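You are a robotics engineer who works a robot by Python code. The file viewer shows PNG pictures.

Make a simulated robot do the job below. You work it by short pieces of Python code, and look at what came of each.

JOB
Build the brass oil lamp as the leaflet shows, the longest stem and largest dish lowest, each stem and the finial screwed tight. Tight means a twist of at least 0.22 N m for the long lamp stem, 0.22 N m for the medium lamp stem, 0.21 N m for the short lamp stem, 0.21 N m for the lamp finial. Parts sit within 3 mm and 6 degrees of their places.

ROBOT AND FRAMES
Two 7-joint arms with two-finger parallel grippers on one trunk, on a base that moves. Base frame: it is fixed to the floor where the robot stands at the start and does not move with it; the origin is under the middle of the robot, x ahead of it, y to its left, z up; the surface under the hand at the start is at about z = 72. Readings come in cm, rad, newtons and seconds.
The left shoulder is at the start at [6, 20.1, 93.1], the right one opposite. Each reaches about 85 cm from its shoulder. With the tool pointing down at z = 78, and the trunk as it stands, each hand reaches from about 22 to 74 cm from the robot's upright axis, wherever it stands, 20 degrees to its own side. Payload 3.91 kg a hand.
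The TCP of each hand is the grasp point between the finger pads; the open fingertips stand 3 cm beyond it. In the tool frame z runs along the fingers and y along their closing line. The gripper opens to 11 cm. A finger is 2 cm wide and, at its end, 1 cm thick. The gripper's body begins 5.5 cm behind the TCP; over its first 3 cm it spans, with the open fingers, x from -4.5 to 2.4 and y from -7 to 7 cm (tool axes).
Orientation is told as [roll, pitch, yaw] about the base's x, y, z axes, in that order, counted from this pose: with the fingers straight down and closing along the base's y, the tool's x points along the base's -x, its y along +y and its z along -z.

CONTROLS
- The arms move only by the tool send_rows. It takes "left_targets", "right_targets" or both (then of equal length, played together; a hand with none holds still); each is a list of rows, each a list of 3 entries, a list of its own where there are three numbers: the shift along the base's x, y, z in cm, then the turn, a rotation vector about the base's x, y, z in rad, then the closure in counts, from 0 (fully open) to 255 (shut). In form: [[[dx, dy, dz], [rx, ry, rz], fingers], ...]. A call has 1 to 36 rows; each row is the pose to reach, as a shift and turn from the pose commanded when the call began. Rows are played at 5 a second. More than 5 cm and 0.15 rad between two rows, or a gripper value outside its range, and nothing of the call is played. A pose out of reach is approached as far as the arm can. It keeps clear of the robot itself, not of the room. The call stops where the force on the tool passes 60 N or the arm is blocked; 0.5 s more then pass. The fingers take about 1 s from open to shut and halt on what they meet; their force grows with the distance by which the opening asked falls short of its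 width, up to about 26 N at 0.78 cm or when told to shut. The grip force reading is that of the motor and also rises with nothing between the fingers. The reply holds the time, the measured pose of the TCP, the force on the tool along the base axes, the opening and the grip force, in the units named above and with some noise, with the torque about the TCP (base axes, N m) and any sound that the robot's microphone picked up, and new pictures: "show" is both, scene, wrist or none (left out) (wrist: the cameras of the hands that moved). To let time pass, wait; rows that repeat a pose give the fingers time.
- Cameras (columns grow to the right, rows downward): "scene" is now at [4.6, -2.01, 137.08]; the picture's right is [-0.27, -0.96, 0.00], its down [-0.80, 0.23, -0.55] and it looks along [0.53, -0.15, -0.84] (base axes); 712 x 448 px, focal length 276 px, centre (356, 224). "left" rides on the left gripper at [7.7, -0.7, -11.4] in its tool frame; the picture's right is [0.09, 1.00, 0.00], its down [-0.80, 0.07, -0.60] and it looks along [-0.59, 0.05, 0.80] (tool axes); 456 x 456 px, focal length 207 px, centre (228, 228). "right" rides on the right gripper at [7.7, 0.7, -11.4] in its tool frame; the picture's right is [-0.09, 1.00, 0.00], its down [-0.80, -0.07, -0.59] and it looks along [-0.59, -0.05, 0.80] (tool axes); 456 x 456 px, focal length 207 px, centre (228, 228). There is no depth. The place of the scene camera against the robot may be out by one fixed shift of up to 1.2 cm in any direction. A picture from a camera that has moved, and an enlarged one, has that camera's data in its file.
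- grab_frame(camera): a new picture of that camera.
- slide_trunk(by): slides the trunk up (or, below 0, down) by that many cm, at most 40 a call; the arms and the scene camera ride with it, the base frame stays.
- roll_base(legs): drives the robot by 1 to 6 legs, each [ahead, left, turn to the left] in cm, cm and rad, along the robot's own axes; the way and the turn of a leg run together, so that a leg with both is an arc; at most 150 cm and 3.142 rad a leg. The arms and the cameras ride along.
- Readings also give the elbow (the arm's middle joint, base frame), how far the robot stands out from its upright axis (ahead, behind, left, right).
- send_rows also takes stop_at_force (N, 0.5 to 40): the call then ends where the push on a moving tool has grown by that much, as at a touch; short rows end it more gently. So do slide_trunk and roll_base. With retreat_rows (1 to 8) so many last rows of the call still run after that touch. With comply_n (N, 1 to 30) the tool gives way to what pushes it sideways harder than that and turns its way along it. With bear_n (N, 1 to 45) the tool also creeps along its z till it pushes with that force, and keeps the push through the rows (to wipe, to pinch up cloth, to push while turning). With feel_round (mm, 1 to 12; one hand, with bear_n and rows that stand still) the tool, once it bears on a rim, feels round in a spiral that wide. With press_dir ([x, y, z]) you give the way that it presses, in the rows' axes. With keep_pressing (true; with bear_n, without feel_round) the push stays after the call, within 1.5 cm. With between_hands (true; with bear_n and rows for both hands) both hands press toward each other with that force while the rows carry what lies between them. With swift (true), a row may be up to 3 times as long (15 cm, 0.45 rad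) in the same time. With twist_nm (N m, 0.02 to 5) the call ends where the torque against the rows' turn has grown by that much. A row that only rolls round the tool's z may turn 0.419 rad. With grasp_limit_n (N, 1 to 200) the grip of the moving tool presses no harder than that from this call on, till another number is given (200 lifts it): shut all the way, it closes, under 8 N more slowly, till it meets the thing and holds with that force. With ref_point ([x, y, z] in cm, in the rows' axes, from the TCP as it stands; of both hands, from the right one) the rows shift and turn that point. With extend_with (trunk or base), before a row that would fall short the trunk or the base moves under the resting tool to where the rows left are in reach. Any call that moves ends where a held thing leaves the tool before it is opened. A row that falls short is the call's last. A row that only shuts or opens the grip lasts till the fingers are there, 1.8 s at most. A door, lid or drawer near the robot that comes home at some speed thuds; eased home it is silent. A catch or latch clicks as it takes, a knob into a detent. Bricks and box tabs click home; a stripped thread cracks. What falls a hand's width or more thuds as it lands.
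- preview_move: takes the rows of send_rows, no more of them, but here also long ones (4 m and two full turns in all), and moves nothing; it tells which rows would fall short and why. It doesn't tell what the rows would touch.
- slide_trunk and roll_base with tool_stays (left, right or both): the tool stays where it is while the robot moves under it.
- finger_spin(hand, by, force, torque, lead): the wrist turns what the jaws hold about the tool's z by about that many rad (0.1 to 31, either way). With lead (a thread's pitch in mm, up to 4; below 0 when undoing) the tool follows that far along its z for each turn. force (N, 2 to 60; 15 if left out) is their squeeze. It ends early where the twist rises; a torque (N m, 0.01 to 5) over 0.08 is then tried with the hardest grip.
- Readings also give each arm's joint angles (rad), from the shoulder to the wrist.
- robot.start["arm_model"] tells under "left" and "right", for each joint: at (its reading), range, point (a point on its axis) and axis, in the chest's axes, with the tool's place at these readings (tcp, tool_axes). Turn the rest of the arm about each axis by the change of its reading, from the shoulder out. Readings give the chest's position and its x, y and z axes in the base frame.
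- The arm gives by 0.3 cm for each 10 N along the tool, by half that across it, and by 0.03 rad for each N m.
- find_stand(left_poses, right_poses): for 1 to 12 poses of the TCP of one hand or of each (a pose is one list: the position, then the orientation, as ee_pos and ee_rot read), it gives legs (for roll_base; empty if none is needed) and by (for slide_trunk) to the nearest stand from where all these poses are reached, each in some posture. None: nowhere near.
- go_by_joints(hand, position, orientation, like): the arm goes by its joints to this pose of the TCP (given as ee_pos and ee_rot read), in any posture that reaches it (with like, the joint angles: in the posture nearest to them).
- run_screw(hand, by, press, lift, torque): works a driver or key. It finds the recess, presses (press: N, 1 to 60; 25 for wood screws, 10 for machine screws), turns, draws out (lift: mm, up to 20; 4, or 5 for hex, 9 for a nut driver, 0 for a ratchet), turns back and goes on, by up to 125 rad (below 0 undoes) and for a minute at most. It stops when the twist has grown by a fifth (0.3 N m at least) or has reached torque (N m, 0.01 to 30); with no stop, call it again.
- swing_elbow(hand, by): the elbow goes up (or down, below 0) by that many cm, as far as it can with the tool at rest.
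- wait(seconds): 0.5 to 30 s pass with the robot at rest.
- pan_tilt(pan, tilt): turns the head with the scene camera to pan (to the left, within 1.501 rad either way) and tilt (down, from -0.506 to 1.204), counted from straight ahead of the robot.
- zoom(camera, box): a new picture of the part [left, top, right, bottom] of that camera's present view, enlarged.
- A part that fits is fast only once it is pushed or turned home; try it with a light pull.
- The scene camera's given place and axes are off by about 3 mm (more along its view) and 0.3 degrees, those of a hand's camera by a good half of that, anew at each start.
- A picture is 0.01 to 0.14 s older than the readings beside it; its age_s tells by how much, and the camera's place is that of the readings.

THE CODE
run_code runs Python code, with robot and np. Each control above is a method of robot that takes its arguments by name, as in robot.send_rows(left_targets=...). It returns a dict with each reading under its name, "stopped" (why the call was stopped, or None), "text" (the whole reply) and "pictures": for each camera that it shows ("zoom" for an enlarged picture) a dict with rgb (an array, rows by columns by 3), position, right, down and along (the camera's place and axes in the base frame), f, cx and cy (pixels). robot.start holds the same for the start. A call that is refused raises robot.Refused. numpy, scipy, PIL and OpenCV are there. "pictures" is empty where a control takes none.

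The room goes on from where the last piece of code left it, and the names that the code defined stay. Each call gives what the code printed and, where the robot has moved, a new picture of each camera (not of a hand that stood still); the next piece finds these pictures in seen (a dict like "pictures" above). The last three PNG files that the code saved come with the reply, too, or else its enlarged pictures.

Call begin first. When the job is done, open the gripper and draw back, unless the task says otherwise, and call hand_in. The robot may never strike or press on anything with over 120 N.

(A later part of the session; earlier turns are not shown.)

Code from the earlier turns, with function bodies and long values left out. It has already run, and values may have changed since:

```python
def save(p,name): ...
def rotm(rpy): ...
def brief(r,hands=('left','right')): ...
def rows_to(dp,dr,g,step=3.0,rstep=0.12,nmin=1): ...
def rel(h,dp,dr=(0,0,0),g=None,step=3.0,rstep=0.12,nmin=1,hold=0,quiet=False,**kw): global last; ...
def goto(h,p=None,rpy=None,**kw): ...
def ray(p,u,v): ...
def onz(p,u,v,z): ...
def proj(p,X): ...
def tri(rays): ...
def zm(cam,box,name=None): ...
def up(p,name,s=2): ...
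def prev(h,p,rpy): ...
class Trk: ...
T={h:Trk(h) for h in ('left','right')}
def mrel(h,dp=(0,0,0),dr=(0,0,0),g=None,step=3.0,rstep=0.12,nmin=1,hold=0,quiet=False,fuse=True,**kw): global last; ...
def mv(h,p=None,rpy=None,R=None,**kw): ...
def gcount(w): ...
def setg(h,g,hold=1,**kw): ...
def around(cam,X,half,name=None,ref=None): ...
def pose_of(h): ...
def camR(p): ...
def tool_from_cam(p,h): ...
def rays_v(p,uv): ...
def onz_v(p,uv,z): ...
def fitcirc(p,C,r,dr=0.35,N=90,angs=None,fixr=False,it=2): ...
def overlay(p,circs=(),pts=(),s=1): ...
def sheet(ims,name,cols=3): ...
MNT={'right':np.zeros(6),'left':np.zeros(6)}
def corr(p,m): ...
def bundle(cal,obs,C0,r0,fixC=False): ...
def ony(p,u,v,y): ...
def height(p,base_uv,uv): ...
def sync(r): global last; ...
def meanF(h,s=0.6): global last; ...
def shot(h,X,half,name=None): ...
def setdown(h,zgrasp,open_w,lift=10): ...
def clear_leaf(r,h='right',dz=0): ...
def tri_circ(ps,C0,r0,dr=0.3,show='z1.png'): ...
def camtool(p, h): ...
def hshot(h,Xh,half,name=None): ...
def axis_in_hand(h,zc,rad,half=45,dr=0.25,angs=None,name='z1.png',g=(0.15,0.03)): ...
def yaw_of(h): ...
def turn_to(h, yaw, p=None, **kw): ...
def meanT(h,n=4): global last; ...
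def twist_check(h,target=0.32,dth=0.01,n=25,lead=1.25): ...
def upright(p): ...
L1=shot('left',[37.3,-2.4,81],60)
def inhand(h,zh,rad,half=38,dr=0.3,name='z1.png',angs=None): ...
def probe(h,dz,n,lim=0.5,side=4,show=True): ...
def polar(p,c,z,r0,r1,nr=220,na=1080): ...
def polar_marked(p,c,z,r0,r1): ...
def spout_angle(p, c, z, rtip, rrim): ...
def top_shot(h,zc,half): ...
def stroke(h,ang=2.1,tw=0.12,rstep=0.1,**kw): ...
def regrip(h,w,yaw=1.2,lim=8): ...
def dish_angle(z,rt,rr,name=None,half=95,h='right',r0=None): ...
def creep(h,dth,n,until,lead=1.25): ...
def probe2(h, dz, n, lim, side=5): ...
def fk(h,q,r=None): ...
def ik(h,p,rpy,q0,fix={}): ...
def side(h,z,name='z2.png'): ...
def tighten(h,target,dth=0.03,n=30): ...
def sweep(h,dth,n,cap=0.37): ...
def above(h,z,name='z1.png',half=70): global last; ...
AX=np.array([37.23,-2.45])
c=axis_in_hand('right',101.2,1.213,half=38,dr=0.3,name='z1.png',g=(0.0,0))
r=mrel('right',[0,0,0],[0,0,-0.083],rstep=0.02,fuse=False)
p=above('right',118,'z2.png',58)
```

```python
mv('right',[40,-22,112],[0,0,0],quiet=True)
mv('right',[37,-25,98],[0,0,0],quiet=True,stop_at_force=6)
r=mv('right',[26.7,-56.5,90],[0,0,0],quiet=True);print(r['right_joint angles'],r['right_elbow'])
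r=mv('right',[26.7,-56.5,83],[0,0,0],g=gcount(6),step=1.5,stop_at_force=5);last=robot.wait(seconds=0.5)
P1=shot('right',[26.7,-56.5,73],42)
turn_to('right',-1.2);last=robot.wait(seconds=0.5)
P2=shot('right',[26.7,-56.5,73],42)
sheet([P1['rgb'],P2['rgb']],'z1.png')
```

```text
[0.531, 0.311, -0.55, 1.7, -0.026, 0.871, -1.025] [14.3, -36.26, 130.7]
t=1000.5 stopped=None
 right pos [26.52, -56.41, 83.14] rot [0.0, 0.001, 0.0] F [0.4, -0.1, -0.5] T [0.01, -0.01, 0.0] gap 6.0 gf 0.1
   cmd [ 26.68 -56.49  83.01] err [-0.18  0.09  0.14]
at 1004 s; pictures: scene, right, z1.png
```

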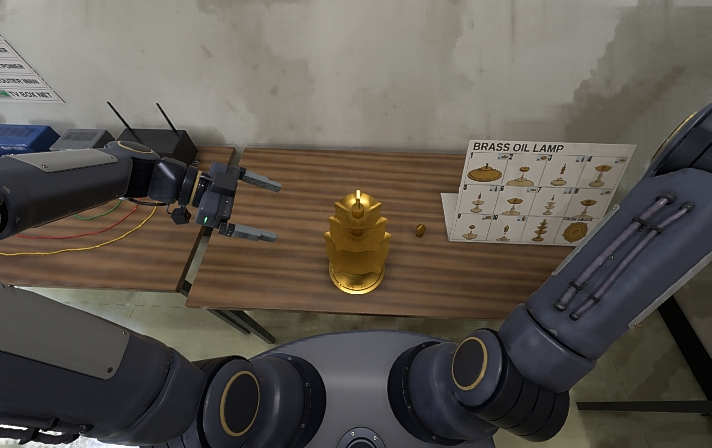

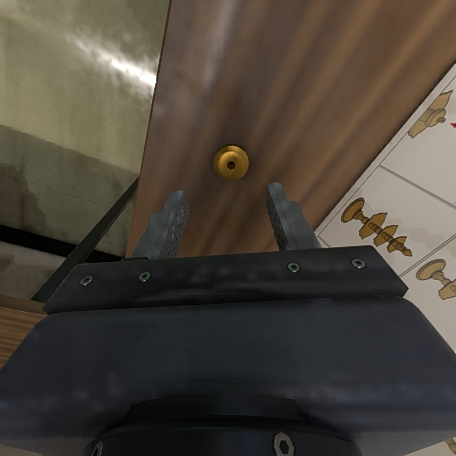

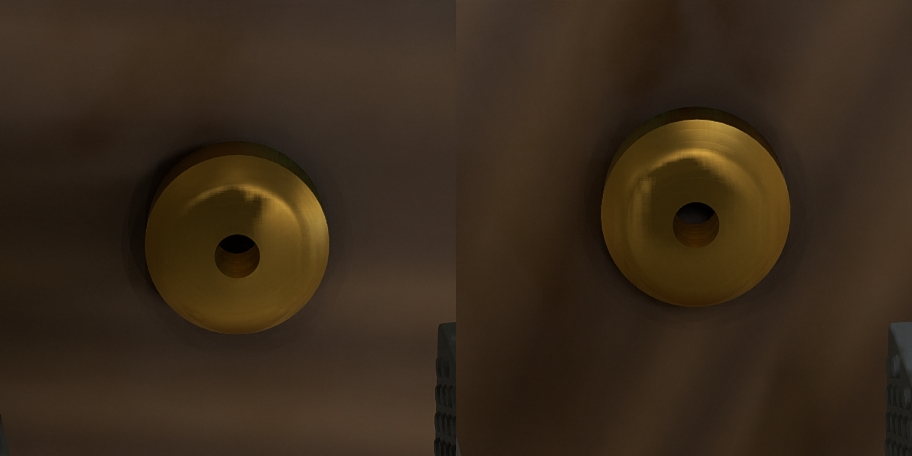

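```python
g1=onz(P1,237,244,73.0);g2=onz(P2,696-456,212,73.0);print(g1,g2)
Cf,rf,sd=tri_circ([P1,P2],np.array([g1,g2]),1.85,dr=0.25,show='z2.png');print(Cf,rf,sd)
gp=(g1+g2)/2
turn_to('right',0,[gp[0],gp[1],80],g=gcount(5.0));last=robot.wait(seconds=0.5)
c=axis_in_hand('right',73.0,1.85,half=45,dr=0.3,name='z3.png',g=(0.0,0))
mrel('right',[c[0]-0.05,c[1],0],quiet=True,fuse=False)
r=mv('right',[None,None,75.27],step=0.4,stop_at_force=3.5)
if not r['stopped']:
    setg('right',255,hold=3)
    mrel('right',[0,0,3],step=1,quiet=True);print(meanF('right'))
    Cd=inhand('right',73.0-75.27,1.85,half=45)
```

```text
[ 26.98424002 -56.19777753  73.        ] [ 26.95719885 -56.0354454   73.        ]
  view [ 27.09 -56.2   73.  ] 1.83 0.99
  view [ 26.99 -56.15  73.  ] 1.826 0.91
[ 27.02136025 -56.16886043  73.0642798 ] 1.82394752551209 0.03965179822635311
free [ 0.067  0.    -6.994] 1.824 0.99 fixed r [ 0.066 -0.   ] rot [-0.001, -0.003, 0.002]
t=1009.6 stopped=None
 right pos [27.07, -56.29, 75.16] rot [-0.001, -0.003, 0.002] F [-0.6, -0.1, -0.4] T [0.02, 0.02, 0.01] gap 5.04 gf 0.0
   cmd [ 27.   -56.13  75.26] err [ 0.08 -0.18 -0.11]
t=1011.2 stopped=None
 right pos [27.1, -56.31, 75.18] rot [0.003, 0.001, 0.001] F [-0.8, 0.6, 0.2] T [0.02, -0.02, -0.01] gap 3.5 gf 25.9
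   cmd [ 27.   -56.13  75.26] err [ 0.1  -0.18 -0.08]
[-0.09  0.28 -1.21]
in hand [ 0.208  0.023 -2.27 ] 1.822 0.71
at 1013 s; pictures: scene, right, z2.png, z3.png, z1.png
```

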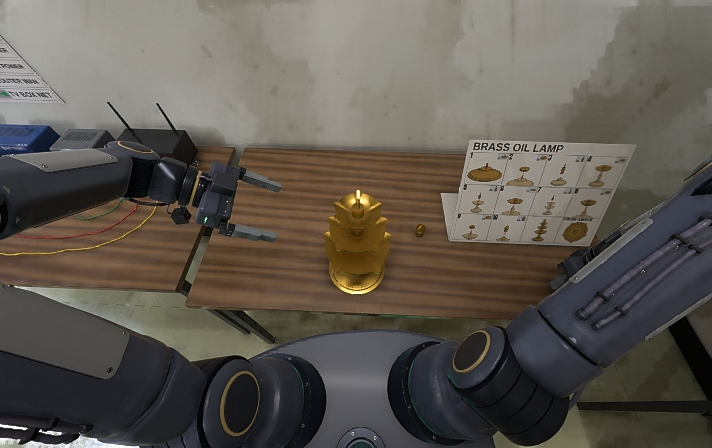

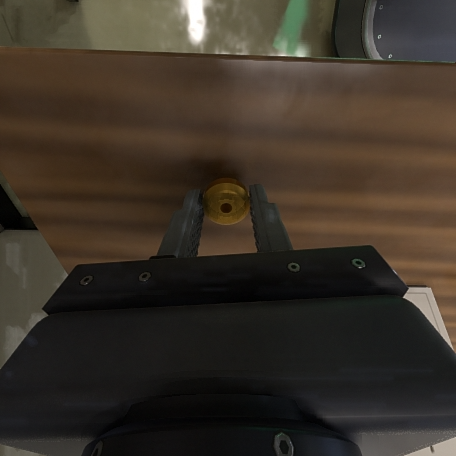

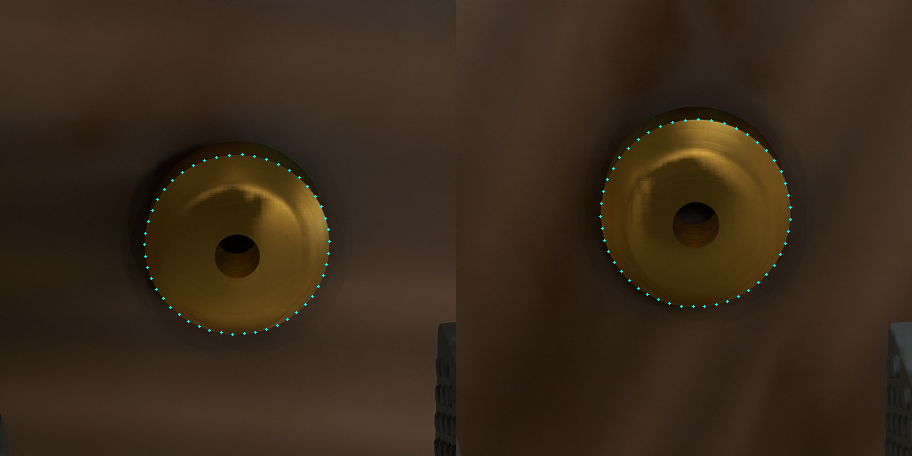

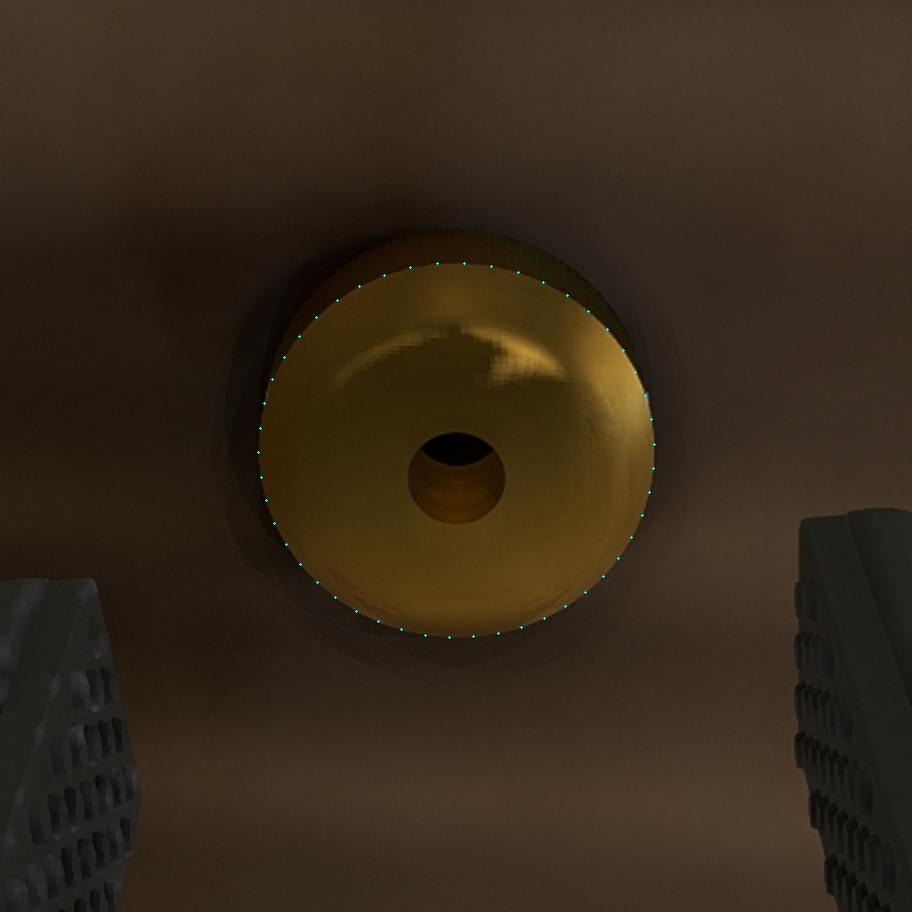

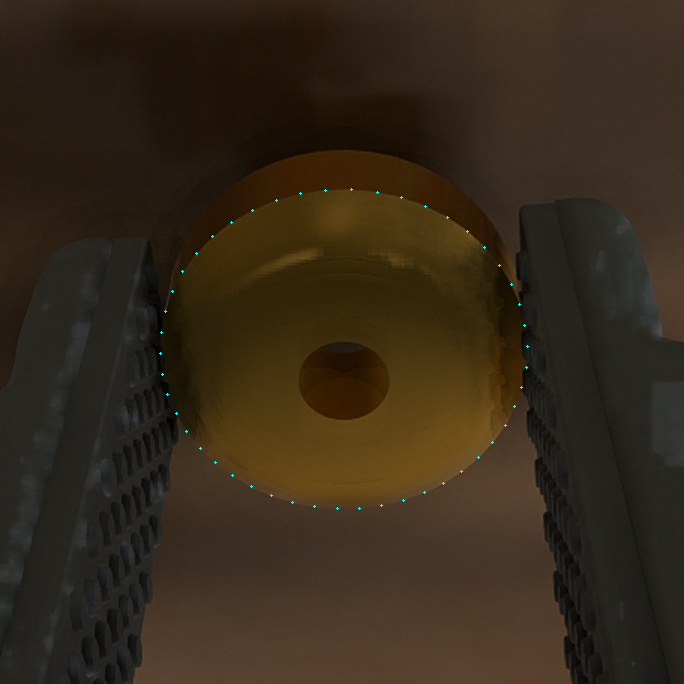

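```python
mv('right',[27,-56,92],quiet=True)
mv('right',[36,-25,98],[0,0,0],quiet=True)
r=mv('right',[40,-22,111],[0,0,0],quiet=True);print(r['right_joint angles'])
r=mv('right',[37.08,-2.5,110.5],[0,0,0],step=2,quiet=True);print(r['right_joint angles'])
mv('right',[None,None,107.9],step=0.7);last=robot.wait(seconds=0.5)
side('left',103.8,'z2.png')
p=around('scene',[37.3,-2.4,104],24,'z3.png')
```

```text
[-0.283, 0.134, -0.054, 1.606, -0.333, 1.487, 0.269]
[-0.6, 0.356, 0.126, 1.567, -0.305, 1.461, 0.792]
t=1022.8 stopped=None
 right pos [37.11, -2.46, 107.85] rot [0.001, 0.001, 0.001] F [0.7, 0.3, -0.8] T [0.01, 0.01, 0.04] gap 3.5 gf 25.7
   cmd [ 37.09  -2.49 107.9 ] err [ 0.02  0.04 -0.05]
at 1023 s; pictures: scene, right, z2.png, z3.png
```

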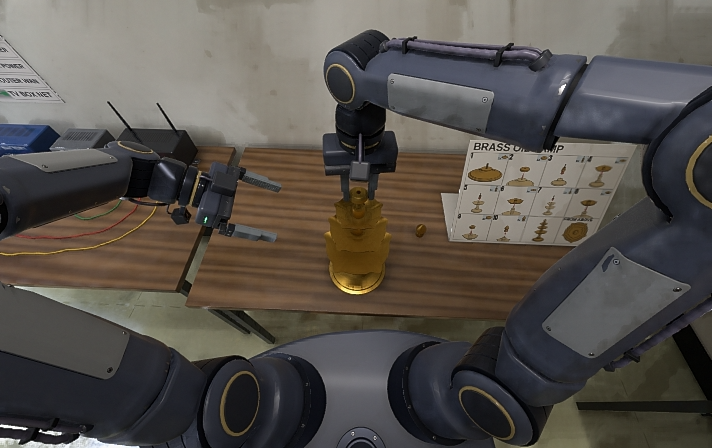

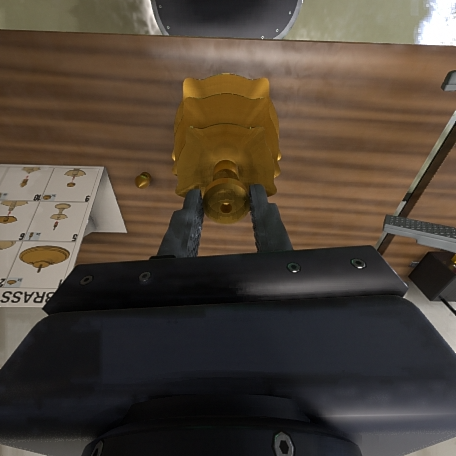

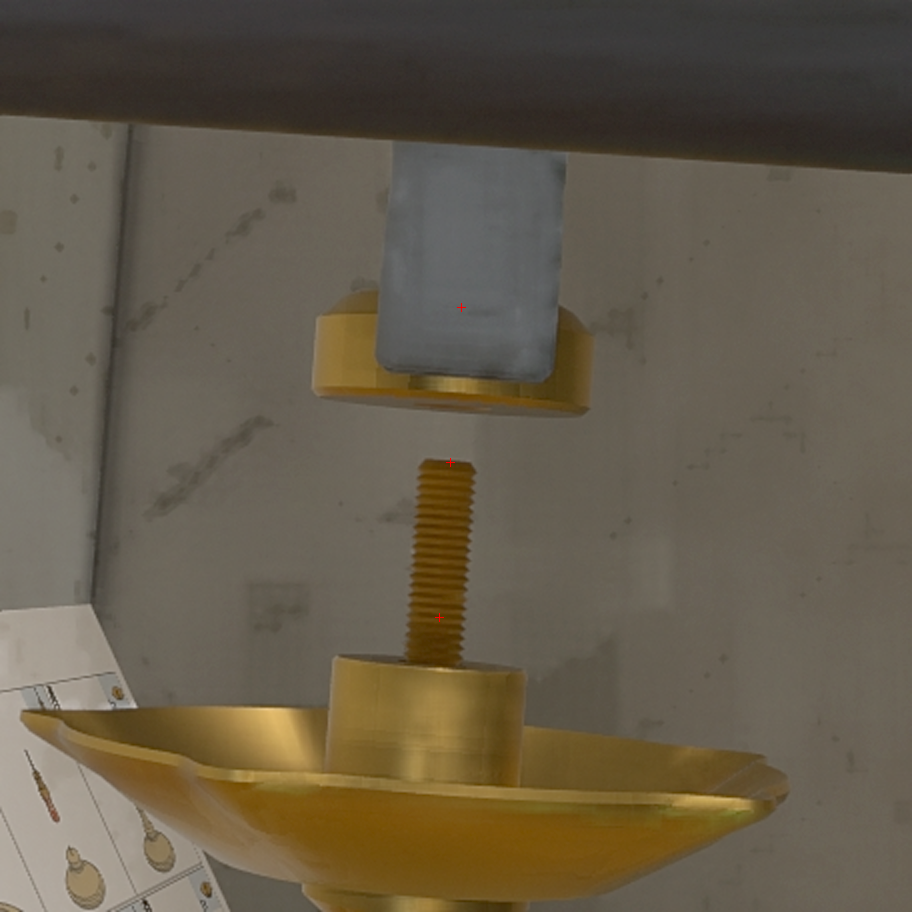

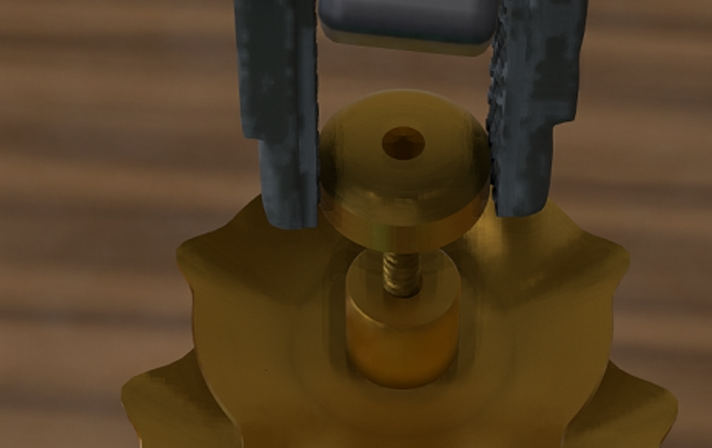

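```python
mrel('right',[0,0.04,-0.45],step=0.2,fuse=False,quiet=True)
ok=probe2('right',-0.15,7,lim=1.0)
if ok: ok=probe2('right',-0.3,5,lim=1.0)
if ok: ok=probe2('right',-0.1,9,lim=0.5)
if T['right'].p[2]<104.8:
    setg('right',gcount(4.6),hold=2,quiet=True)
    mrel('right',[0,0,7],step=1,quiet=True)
side('left',102.5,'z2.png');
```

```text
[ 37.09  -2.45 107.3 ] [37.16, -2.42, 107.24] [-0.03  0.11 -0.85]
[ 37.09  -2.45 107.15] [37.1, -2.58, 107.18] [ 0.29  0.25 -0.9 ]
[ 37.09  -2.45 107.  ] [37.07, -2.44, 107.01] [-0.1  -0.12 -0.78]
[ 37.09  -2.45 106.85] [37.12, -2.54, 106.86] [ 0.14 -0.06 -1.33]
[ 37.09  -2.45 106.7 ] [37.05, -2.53, 106.74] [-0.08  0.29 -0.93]
[ 37.09  -2.45 106.55] [37.1, -2.52, 106.47] [-0.08  0.31 -0.74]
[ 37.09  -2.45 106.4 ] [37.1, -2.45, 106.28] [-0.03  0.11 -0.69]
[ 37.09  -2.45 106.1 ] [37.08, -2.55, 106.11] [ 0.14  0.24 -1.21]
[ 37.09  -2.45 105.8 ] [37.08, -2.63, 105.93] [-0.33  0.25 -1.18]
[ 37.09  -2.45 105.5 ] [37.06, -2.41, 105.53] [-0.04 -0.08 -1.36]
[ 37.09  -2.45 105.2 ] [37.03, -2.47, 105.2] [-0.07  0.48 -1.33]
[ 37.09  -2.45 104.9 ] [37.07, -2.48, 104.88] [-0.77 -0.19 -0.73]
[ 37.09  -2.45 104.8 ] [37.11, -2.37, 104.76] [ 0.16  0.28 -1.04]
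[ 37.09  -2.45 104.7 ] [37.15, -2.51, 104.69] [ 0.15  0.02 -1.16]
[ 37.09  -2.45 104.6 ] [36.99, -2.55, 104.69] [-0.29  0.79 -0.9 ]
[ 37.09  -2.45 104.5 ] [37.03, -2.45, 104.57] [ 0.13  0.74 -0.49]
[ 37.09  -2.45 104.4 ] [37.16, -2.43, 104.56] [ 0.22  0.97 -0.38]
[ 37.09  -2.45 104.3 ] [37.16, -2.43, 104.55] [-0.22  1.36  1.23]
at 1045 s; pictures: scene, right, z2.png
```

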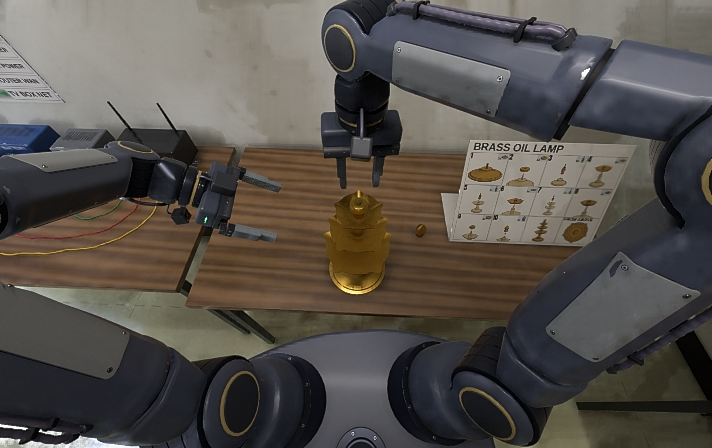

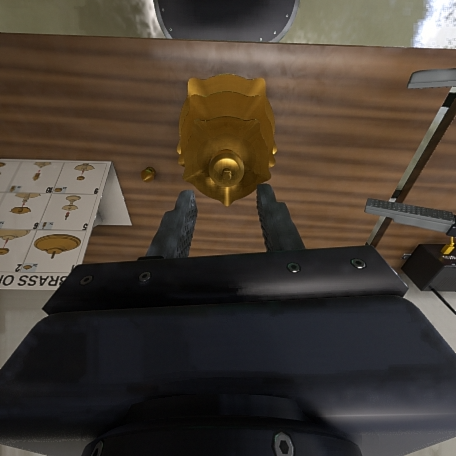

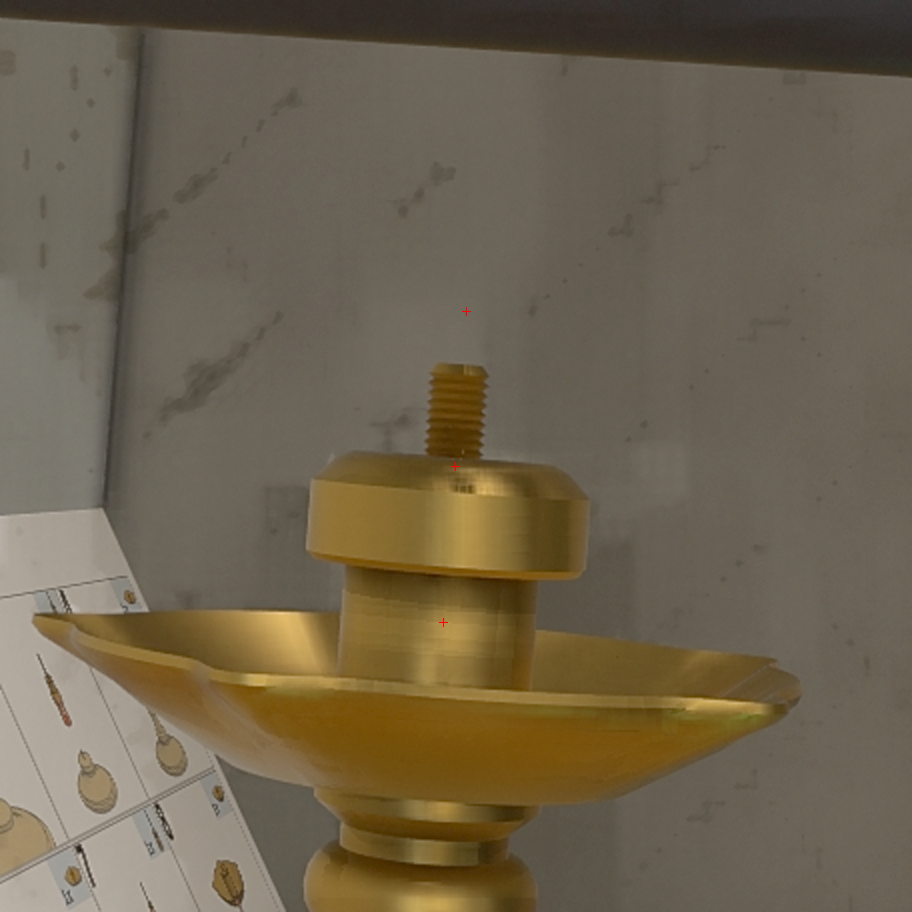

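```python
Lw=corr(robot.grab_frame(camera='left')['pictures']['left'],MNT['left'])
mv('right',[46,-22,111],[0,0,0],quiet=True)
turn_to('right',-0.5,[47.2,-22.5,92],stop_at_force=6,step=2);last=robot.wait(seconds=0.5)
F1=shot('right',[47.2,-23,75],38)
r=turn_to('right',-1.5,[47.2,-22.5,86],stop_at_force=6,step=1.5);print(r['right_joint angles'],r['right_elbow']);last=robot.wait(seconds=0.5)
F2=shot('right',[47.2,-23,75],38)
F3=shot('left',[47.2,-23,75],38)
sheet([F1['rgb'],F2['rgb'],F3['rgb']],'z1.png')
```

```text
[-0.293, 0.67, -0.424, 1.745, -0.14, 0.761, 1.555] [25.66, -23.44, 129.47]
at 1059 s; pictures: scene, right, z1.png
```

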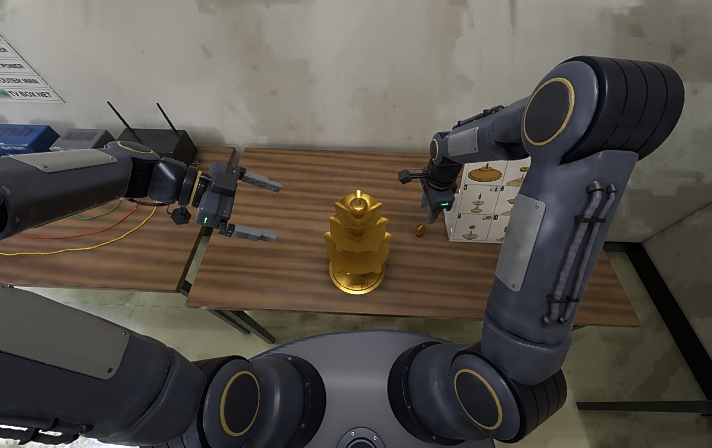

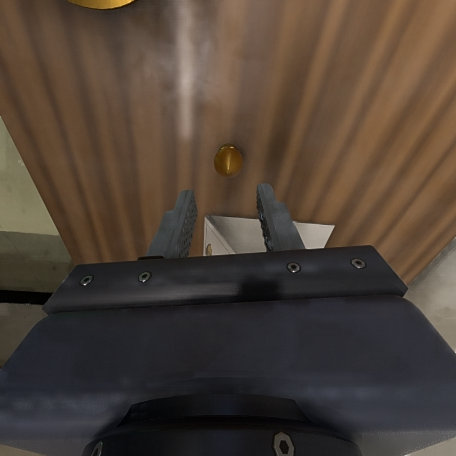

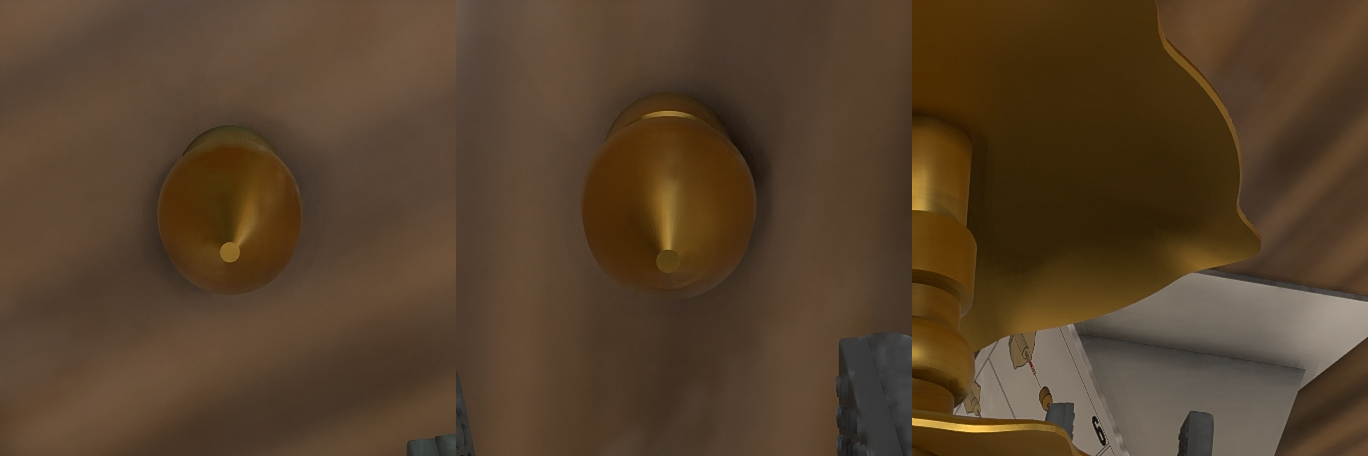

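```python
Xt,e=tri([ray(F1,230,252),ray(F2,668-456,261)]);print(Xt,e)
print('bulb dia',173/F2['f']*((np.array([Xt[0],Xt[1],75])-F2['position'])@F2['along']))
# finial profile from the earlier side picture
print([ony(L1,455-u,455-v,Xt[1]).round(1) for u,v in ((81,200),(58,237),(103,237),(79,280))])
Cf,rf,sd=tri_circ([F1,F2],[Xt[0],Xt[1],75],1.7,dr=0.25,show='z2.png');print(Cf,rf,sd)
```

```text
[ 47.09844681 -22.67870107  77.4708594 ] [0.014815149781011911, 0.014815149781003597]
bulb dia 3.1599197261089187
[array([ 47.5, -22.7,  77.5]), array([ 48.9, -22.7,  74.8]), array([ 45.9, -22.7,  75.1]), array([ 47.3, -22.7,  72. ])]
  view [ 47.19 -22.75  75.  ] 1.563 0.6
  view [ 47.11 -22.88  75.  ] 1.566 0.5
[ 47.10155201 -22.69845628  75.41622421] 1.5422371308898468 0.016897960379645343
at 1059 s; pictures: z2.png
```

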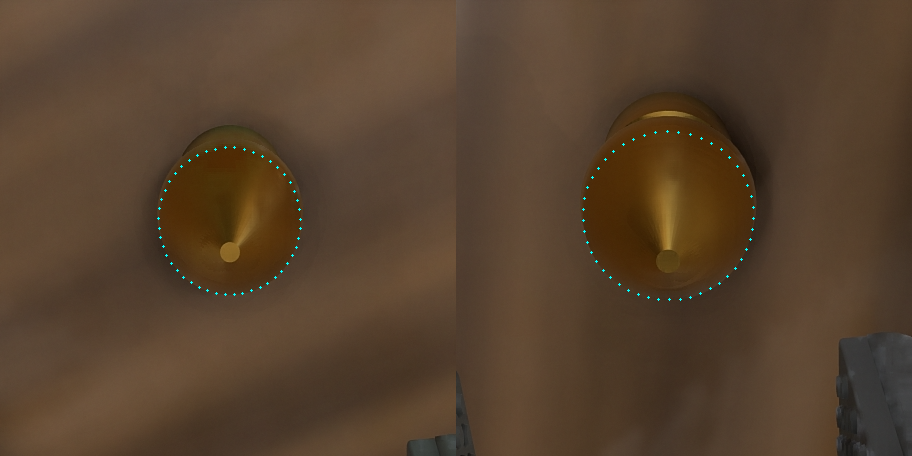

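```python
mv('right',[47.1,-22.68,82],g=gcount(4.6),step=1,quiet=True,stop_at_force=4);last=robot.wait(seconds=0.5)
c=axis_in_hand('right',77.47,0.21,half=38,dr=0.19,name='z4.png',g=(0.0,0))
r=mv('right',[None,None,76.05],step=0.4,stop_at_force=3.5)
if not r['stopped']:
    Ha=hshot('right',[0,0,-1.3],45)
    setg('right',255,hold=3)
    mrel('right',[0,0,3],step=1,quiet=True);print(meanF('right'))
    Hb=hshot('right',[0,0,-1.3],45)
    sheet([overlay(H,pts=[[0,0,1.42]],circs=[([0,0,-4],1.33)]) for H in (Ha,Hb)],'z1.png')
    mv('right',[47.1,-21,112],step=2.5,quiet=True)
    turn_to('right',0.0)
    r=turn_to('right',1.2,[AX[0],-2.47,112],step=2);print(r['right_joint angles'],r['right_elbow'])
    mv('right',[None,None,108.6],step=0.7);last=robot.wait(seconds=0.5)
    side('left',103.8,'z2.png')
    p=around('scene',[37.3,-2.4,104.5],24,'z3.png')
```

```text
free [ 0.013  0.02  -4.518] 0.044 0.66 fixed r [0.141 0.166] rot [-0.005, -0.004, -1.499]
t=1065.2 stopped=None
 right pos [46.97, -22.73, 76.19] rot [-0.005, -0.004, -1.499] F [0.4, -0.4, 0.3] T [0.0, 0.01, 0.0] gap 4.58 gf 0.1
   cmd [ 47.08 -22.7   76.06] err [-0.12 -0.04  0.14]
t=1066.6 stopped=None
 right pos [46.97, -22.71, 76.21] rot [-0.007, -0.006, -1.499] F [0.6, -0.9, 2.3] T [-0.02, -0.03, -0.01] gap 3.08 gf 26.3
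   cmd [ 47.08 -22.7   76.06] err [-0.11 -0.01  0.15]
[-0.09 -0.21 -1.93]
[-0.609, 0.354, 0.129, 1.525, -0.297, 1.508, -0.414] [15.04, -24.66, 134.56]
t=1077.9 stopped=None
 right pos [37.1, -2.34, 108.58] rot [0.007, -0.003, 1.201] F [0.2, -0.6, -2.9] T [0.02, 0.0, 0.01] gap 3.08 gf 26.0
   cmd [ 37.21  -2.46 108.6 ] err [-0.12  0.13 -0.02]
at 1078 s; pictures: scene, right, z1.png, z2.png, z3.png
```

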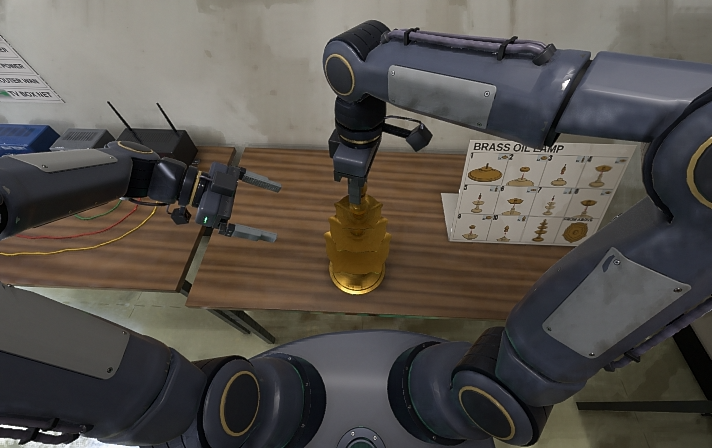

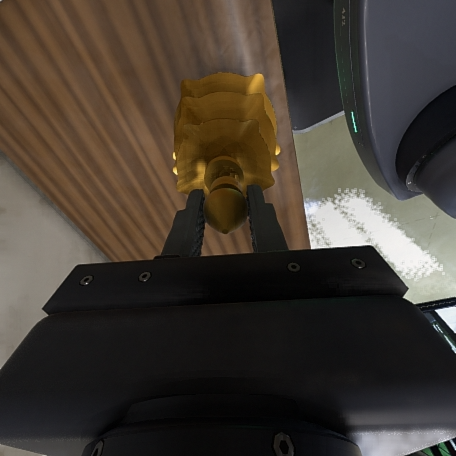

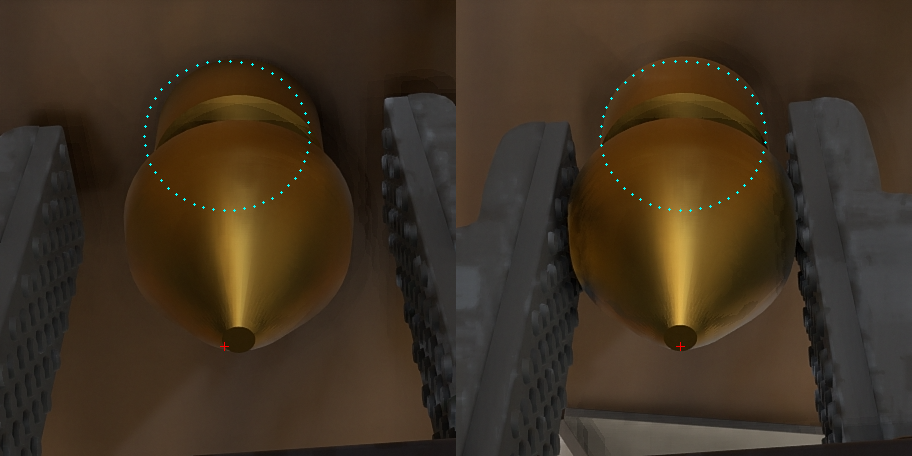

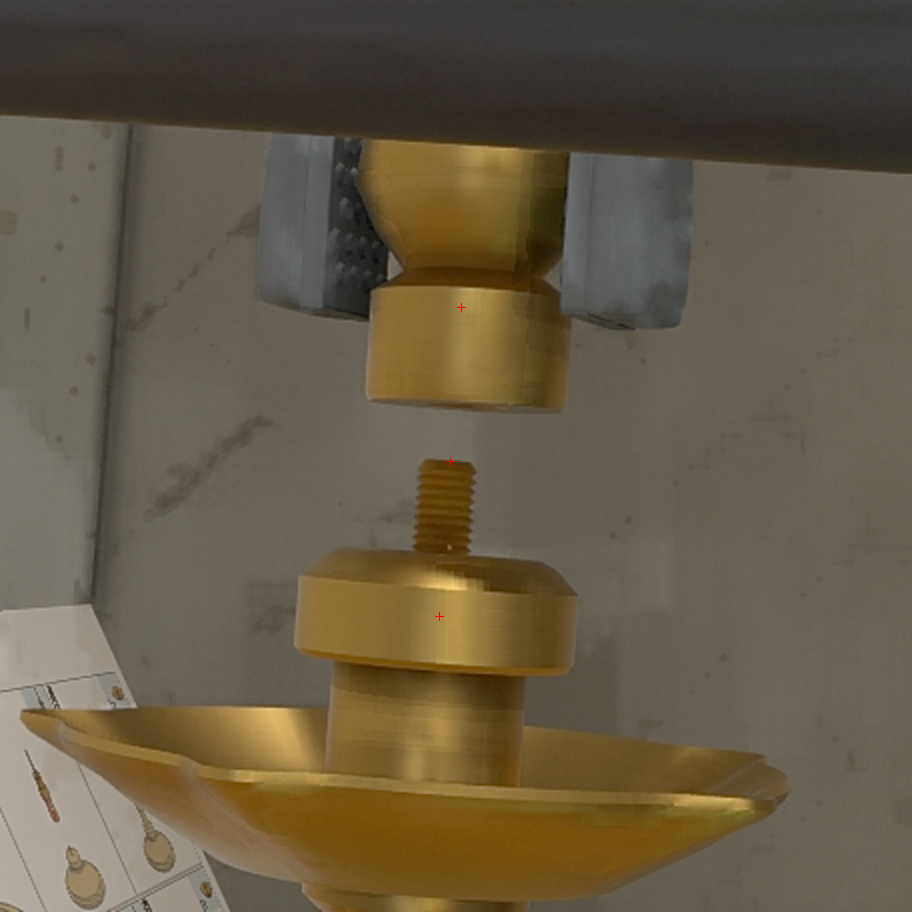

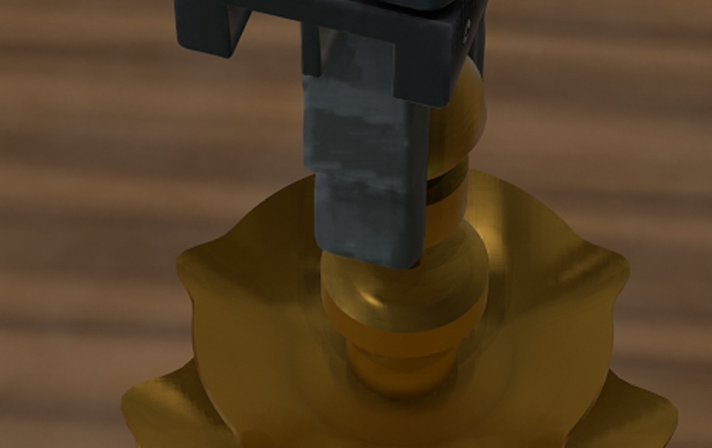

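```python
mrel('right',[0.19,0.01,-0.3],step=0.2,fuse=False,quiet=True);last=robot.wait(seconds=0.5)
side('left',103.8,'z2.png')
c=axis_in_hand('right',102.25,1.82,half=42,dr=0.2,name='z1.png',angs=np.linspace(1.8,4.5,60),g=(0,0))
```

```text
free [-0.235  0.035 -6.048] 1.811 0.92 fixed r [-0.225  0.035] rot [0.007, -0.003, 1.201]
at 1080 s; pictures: scene, z2.png, z1.png
```

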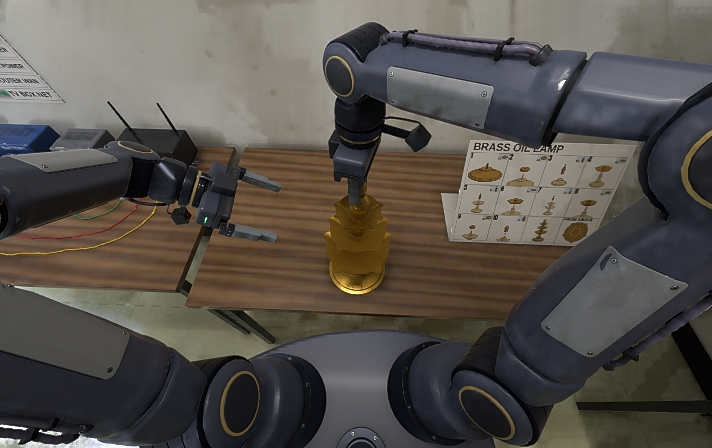

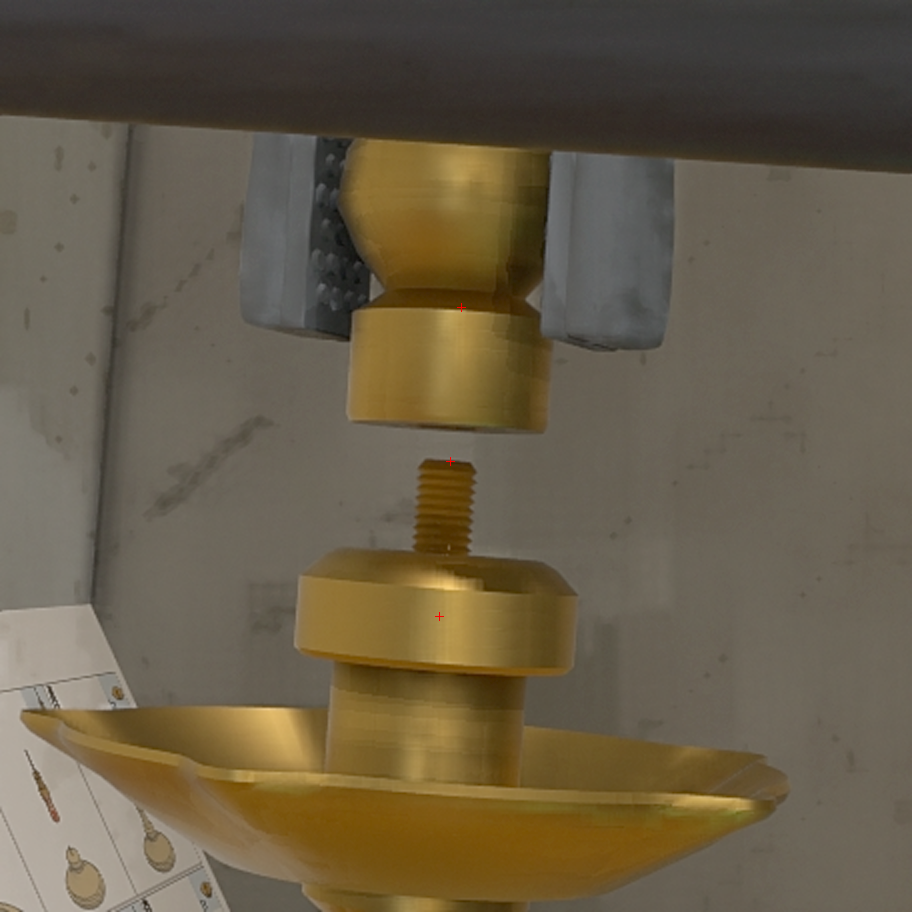

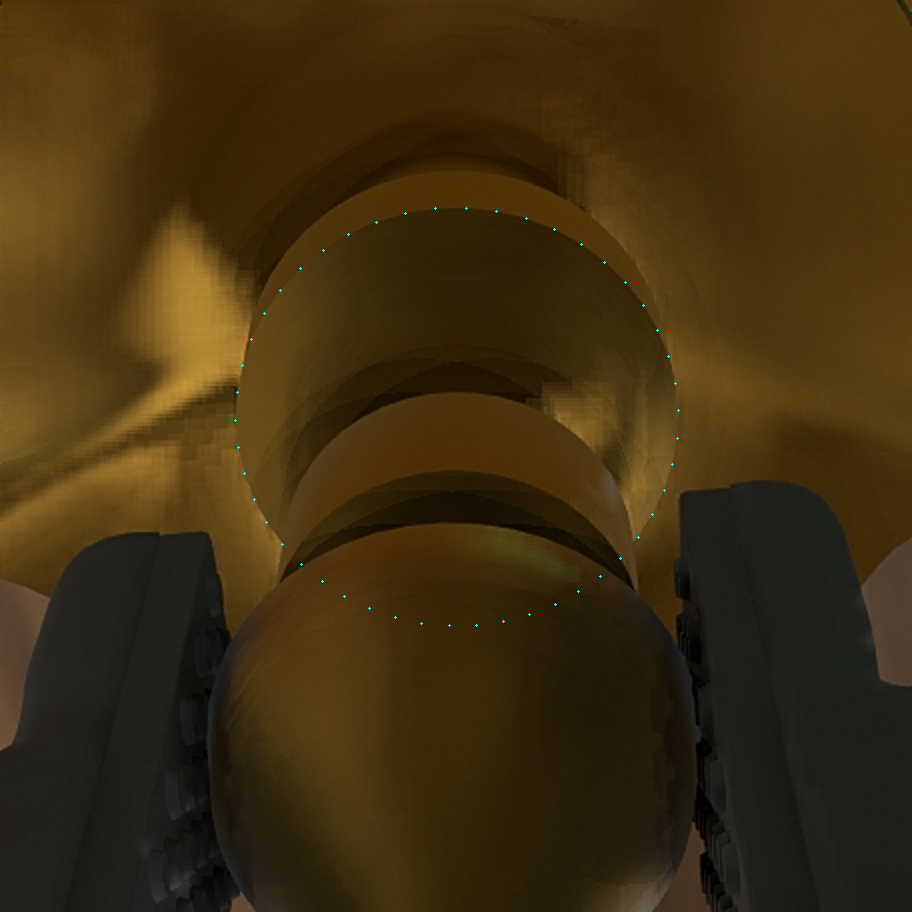

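```python
mrel('right',[-0.03,-0.04,-0.2],fuse=False,quiet=True)
ok=probe2('right',-0.12,14,lim=0.0)
side('left',103.5,'z1.png')
if not ok and T['right'].p[2]<107.45 and np.hypot(*last['right_mean force'][:2])<5:
    r=stroke('right',ang=2.0);print(r['right_joint angles'],r['right_elbow'])
    print(meanF('right'))
    mrel('right',[0,0,0.3],fuse=False,quiet=True);print('pull',meanF('right'),last['right_ee_pos'])
    mrel('right',[0,0,-0.25],fuse=False,quiet=True);print(meanF('right'),last['right_ee_pos'])
```

```text
[ 37.37  -2.49 107.98] [37.38, -2.4, 108.0] [ 0.16 -0.33 -1.95]
[ 37.37  -2.49 107.86] [37.34, -2.22, 107.93] [-0.11 -0.07 -2.07]
[ 37.37  -2.49 107.74] [37.4, -2.44, 107.85] [-0.14  0.29 -2.5 ]
[ 37.37  -2.49 107.62] [37.34, -2.53, 107.69] [-0.44  0.51 -1.75]
[ 37.37  -2.49 107.5 ] [37.36, -2.4, 107.39] [-0.42  1.01 -1.49]
[ 37.37  -2.47 107.38] [37.34, -2.55, 107.53] [-0.01  0.8  -1.7 ]
[ 37.37  -2.47 107.26] [37.31, -2.43, 107.27] [-1.    1.04 -1.04]
[ 37.37  -2.46 107.14] [37.31, -2.39, 106.93] [-2.75  2.07 -3.42]
[ 37.34  -2.44 107.02] [37.3, -2.39, 106.93] [-0.83  1.69 -1.28]
[ 37.34  -2.42 106.9 ] [37.31, -2.39, 106.93] [-2.64  0.99  1.15]
stroke 2.0 None [37.25, -2.56, 107.0] F [-1.1, -2.1, 1.7] T [0.03, -0.04, 0.03]
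[-0.836, 0.384, -0.213, 1.648, -0.208, 1.33, 1.499] [13.64, -22.19, 134.91]
[-0.89 -2.64  2.03]
pull [-1.02 -2.07 -4.15] [37.25, -2.56, 107.0]
[-0.71 -2.7   0.51] [37.25, -2.56, 107.0]
at 1097 s; pictures: scene, right, z1.png
```

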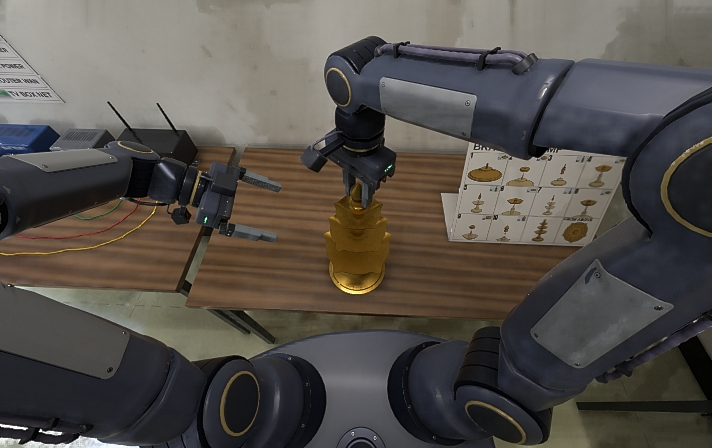

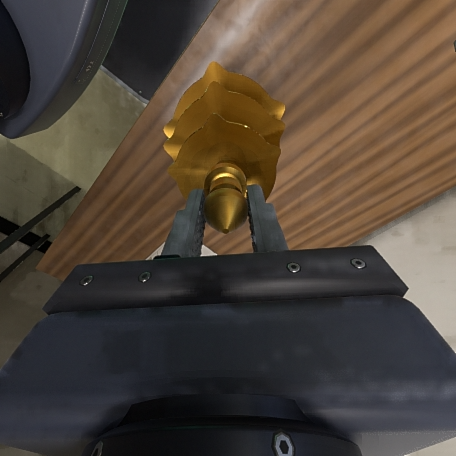

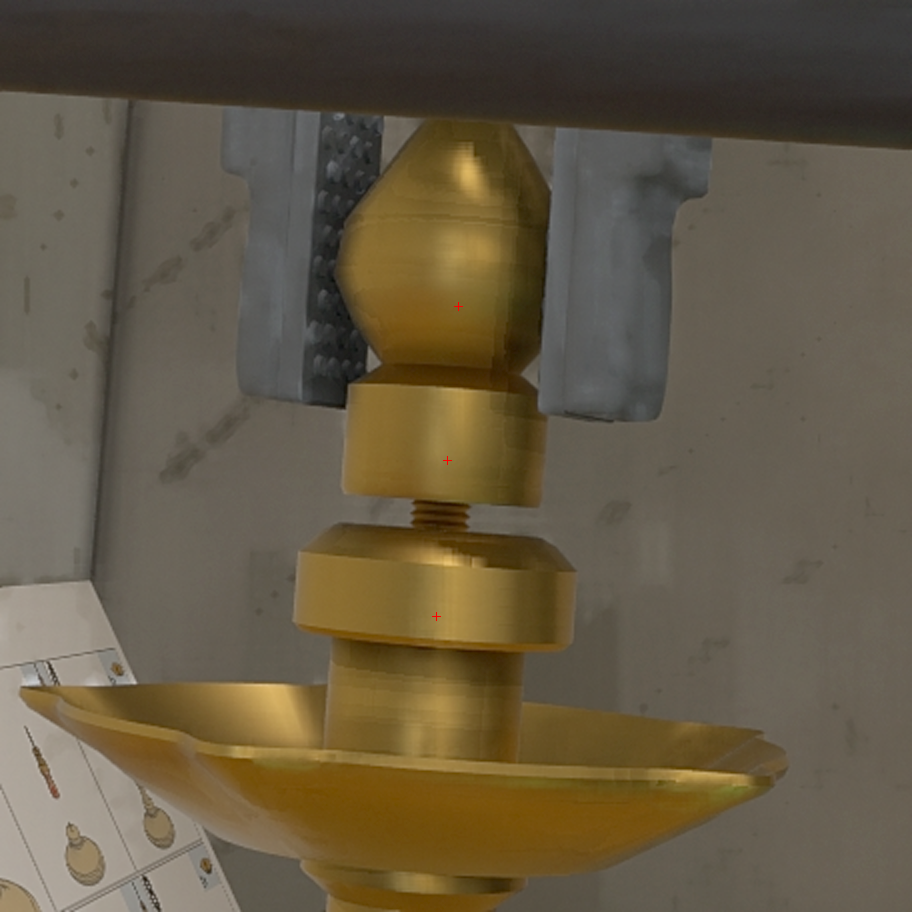

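```python
mrel('right',[-0.03,-0.03,0.02],fuse=False,quiet=True)
gaps=[]
for k in range(11):
    regrip('right',3.1,yaw=1.2,lim=10)
    r=stroke('right',rstep=0.1,tw=0.12)
    gaps.append(upright(shot('left',[AX[0],AX[1],102.8],38))[150:330,100:350])
    if r['stopped'] or np.hypot(*r['right_force'][:2])>6 or r['right_torque'][2]>0.11: break
sheet(gaps,'z1.png',4);print(last['right_gripper_force'],last['right_joint angles'])
```

```text
stroke 2.1 None [37.39, -2.53, 106.9] F [-3.3, -2.6, -0.6] T [0.0, -0.05, 0.03]
stroke 2.1 None [37.14, -2.48, 106.86] F [-0.6, 1.6, 1.4] T [0.0, 0.04, 0.01]
stroke 2.1 None [37.28, -2.43, 106.97] F [0.3, 0.3, 4.2] T [-0.03, -0.02, 0.02]
stroke 2.1 None [37.24, -2.36, 106.72] F [-2.2, 0.3, 0.0] T [-0.06, 0.07, 0.04]
stroke 2.1 None [37.2, -2.38, 106.72] F [-1.8, 3.0, 0.6] T [0.08, -0.04, 0.0]
stroke 2.1 None [37.24, -2.32, 106.69] F [0.1, 1.9, 1.0] T [0.01, -0.06, 0.04]
stroke 2.1 None [37.18, -2.38, 106.8] F [0.8, 1.1, 0.8] T [-0.03, 0.0, 0.02]
stroke 2.07 stopped in row 21 (right hand): the torque grew by the amount asked; the commanded pose is now the measured one [37.12, -2.53, 106.75] F [0.4, 1.9, 0.8] T [0.02, 0.0, -0.12]
10.0 [-0.812, 0.386, -0.185, 1.655, -0.215, 1.325, 1.58]
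at 1170 s; pictures: scene, right, z1.png
```

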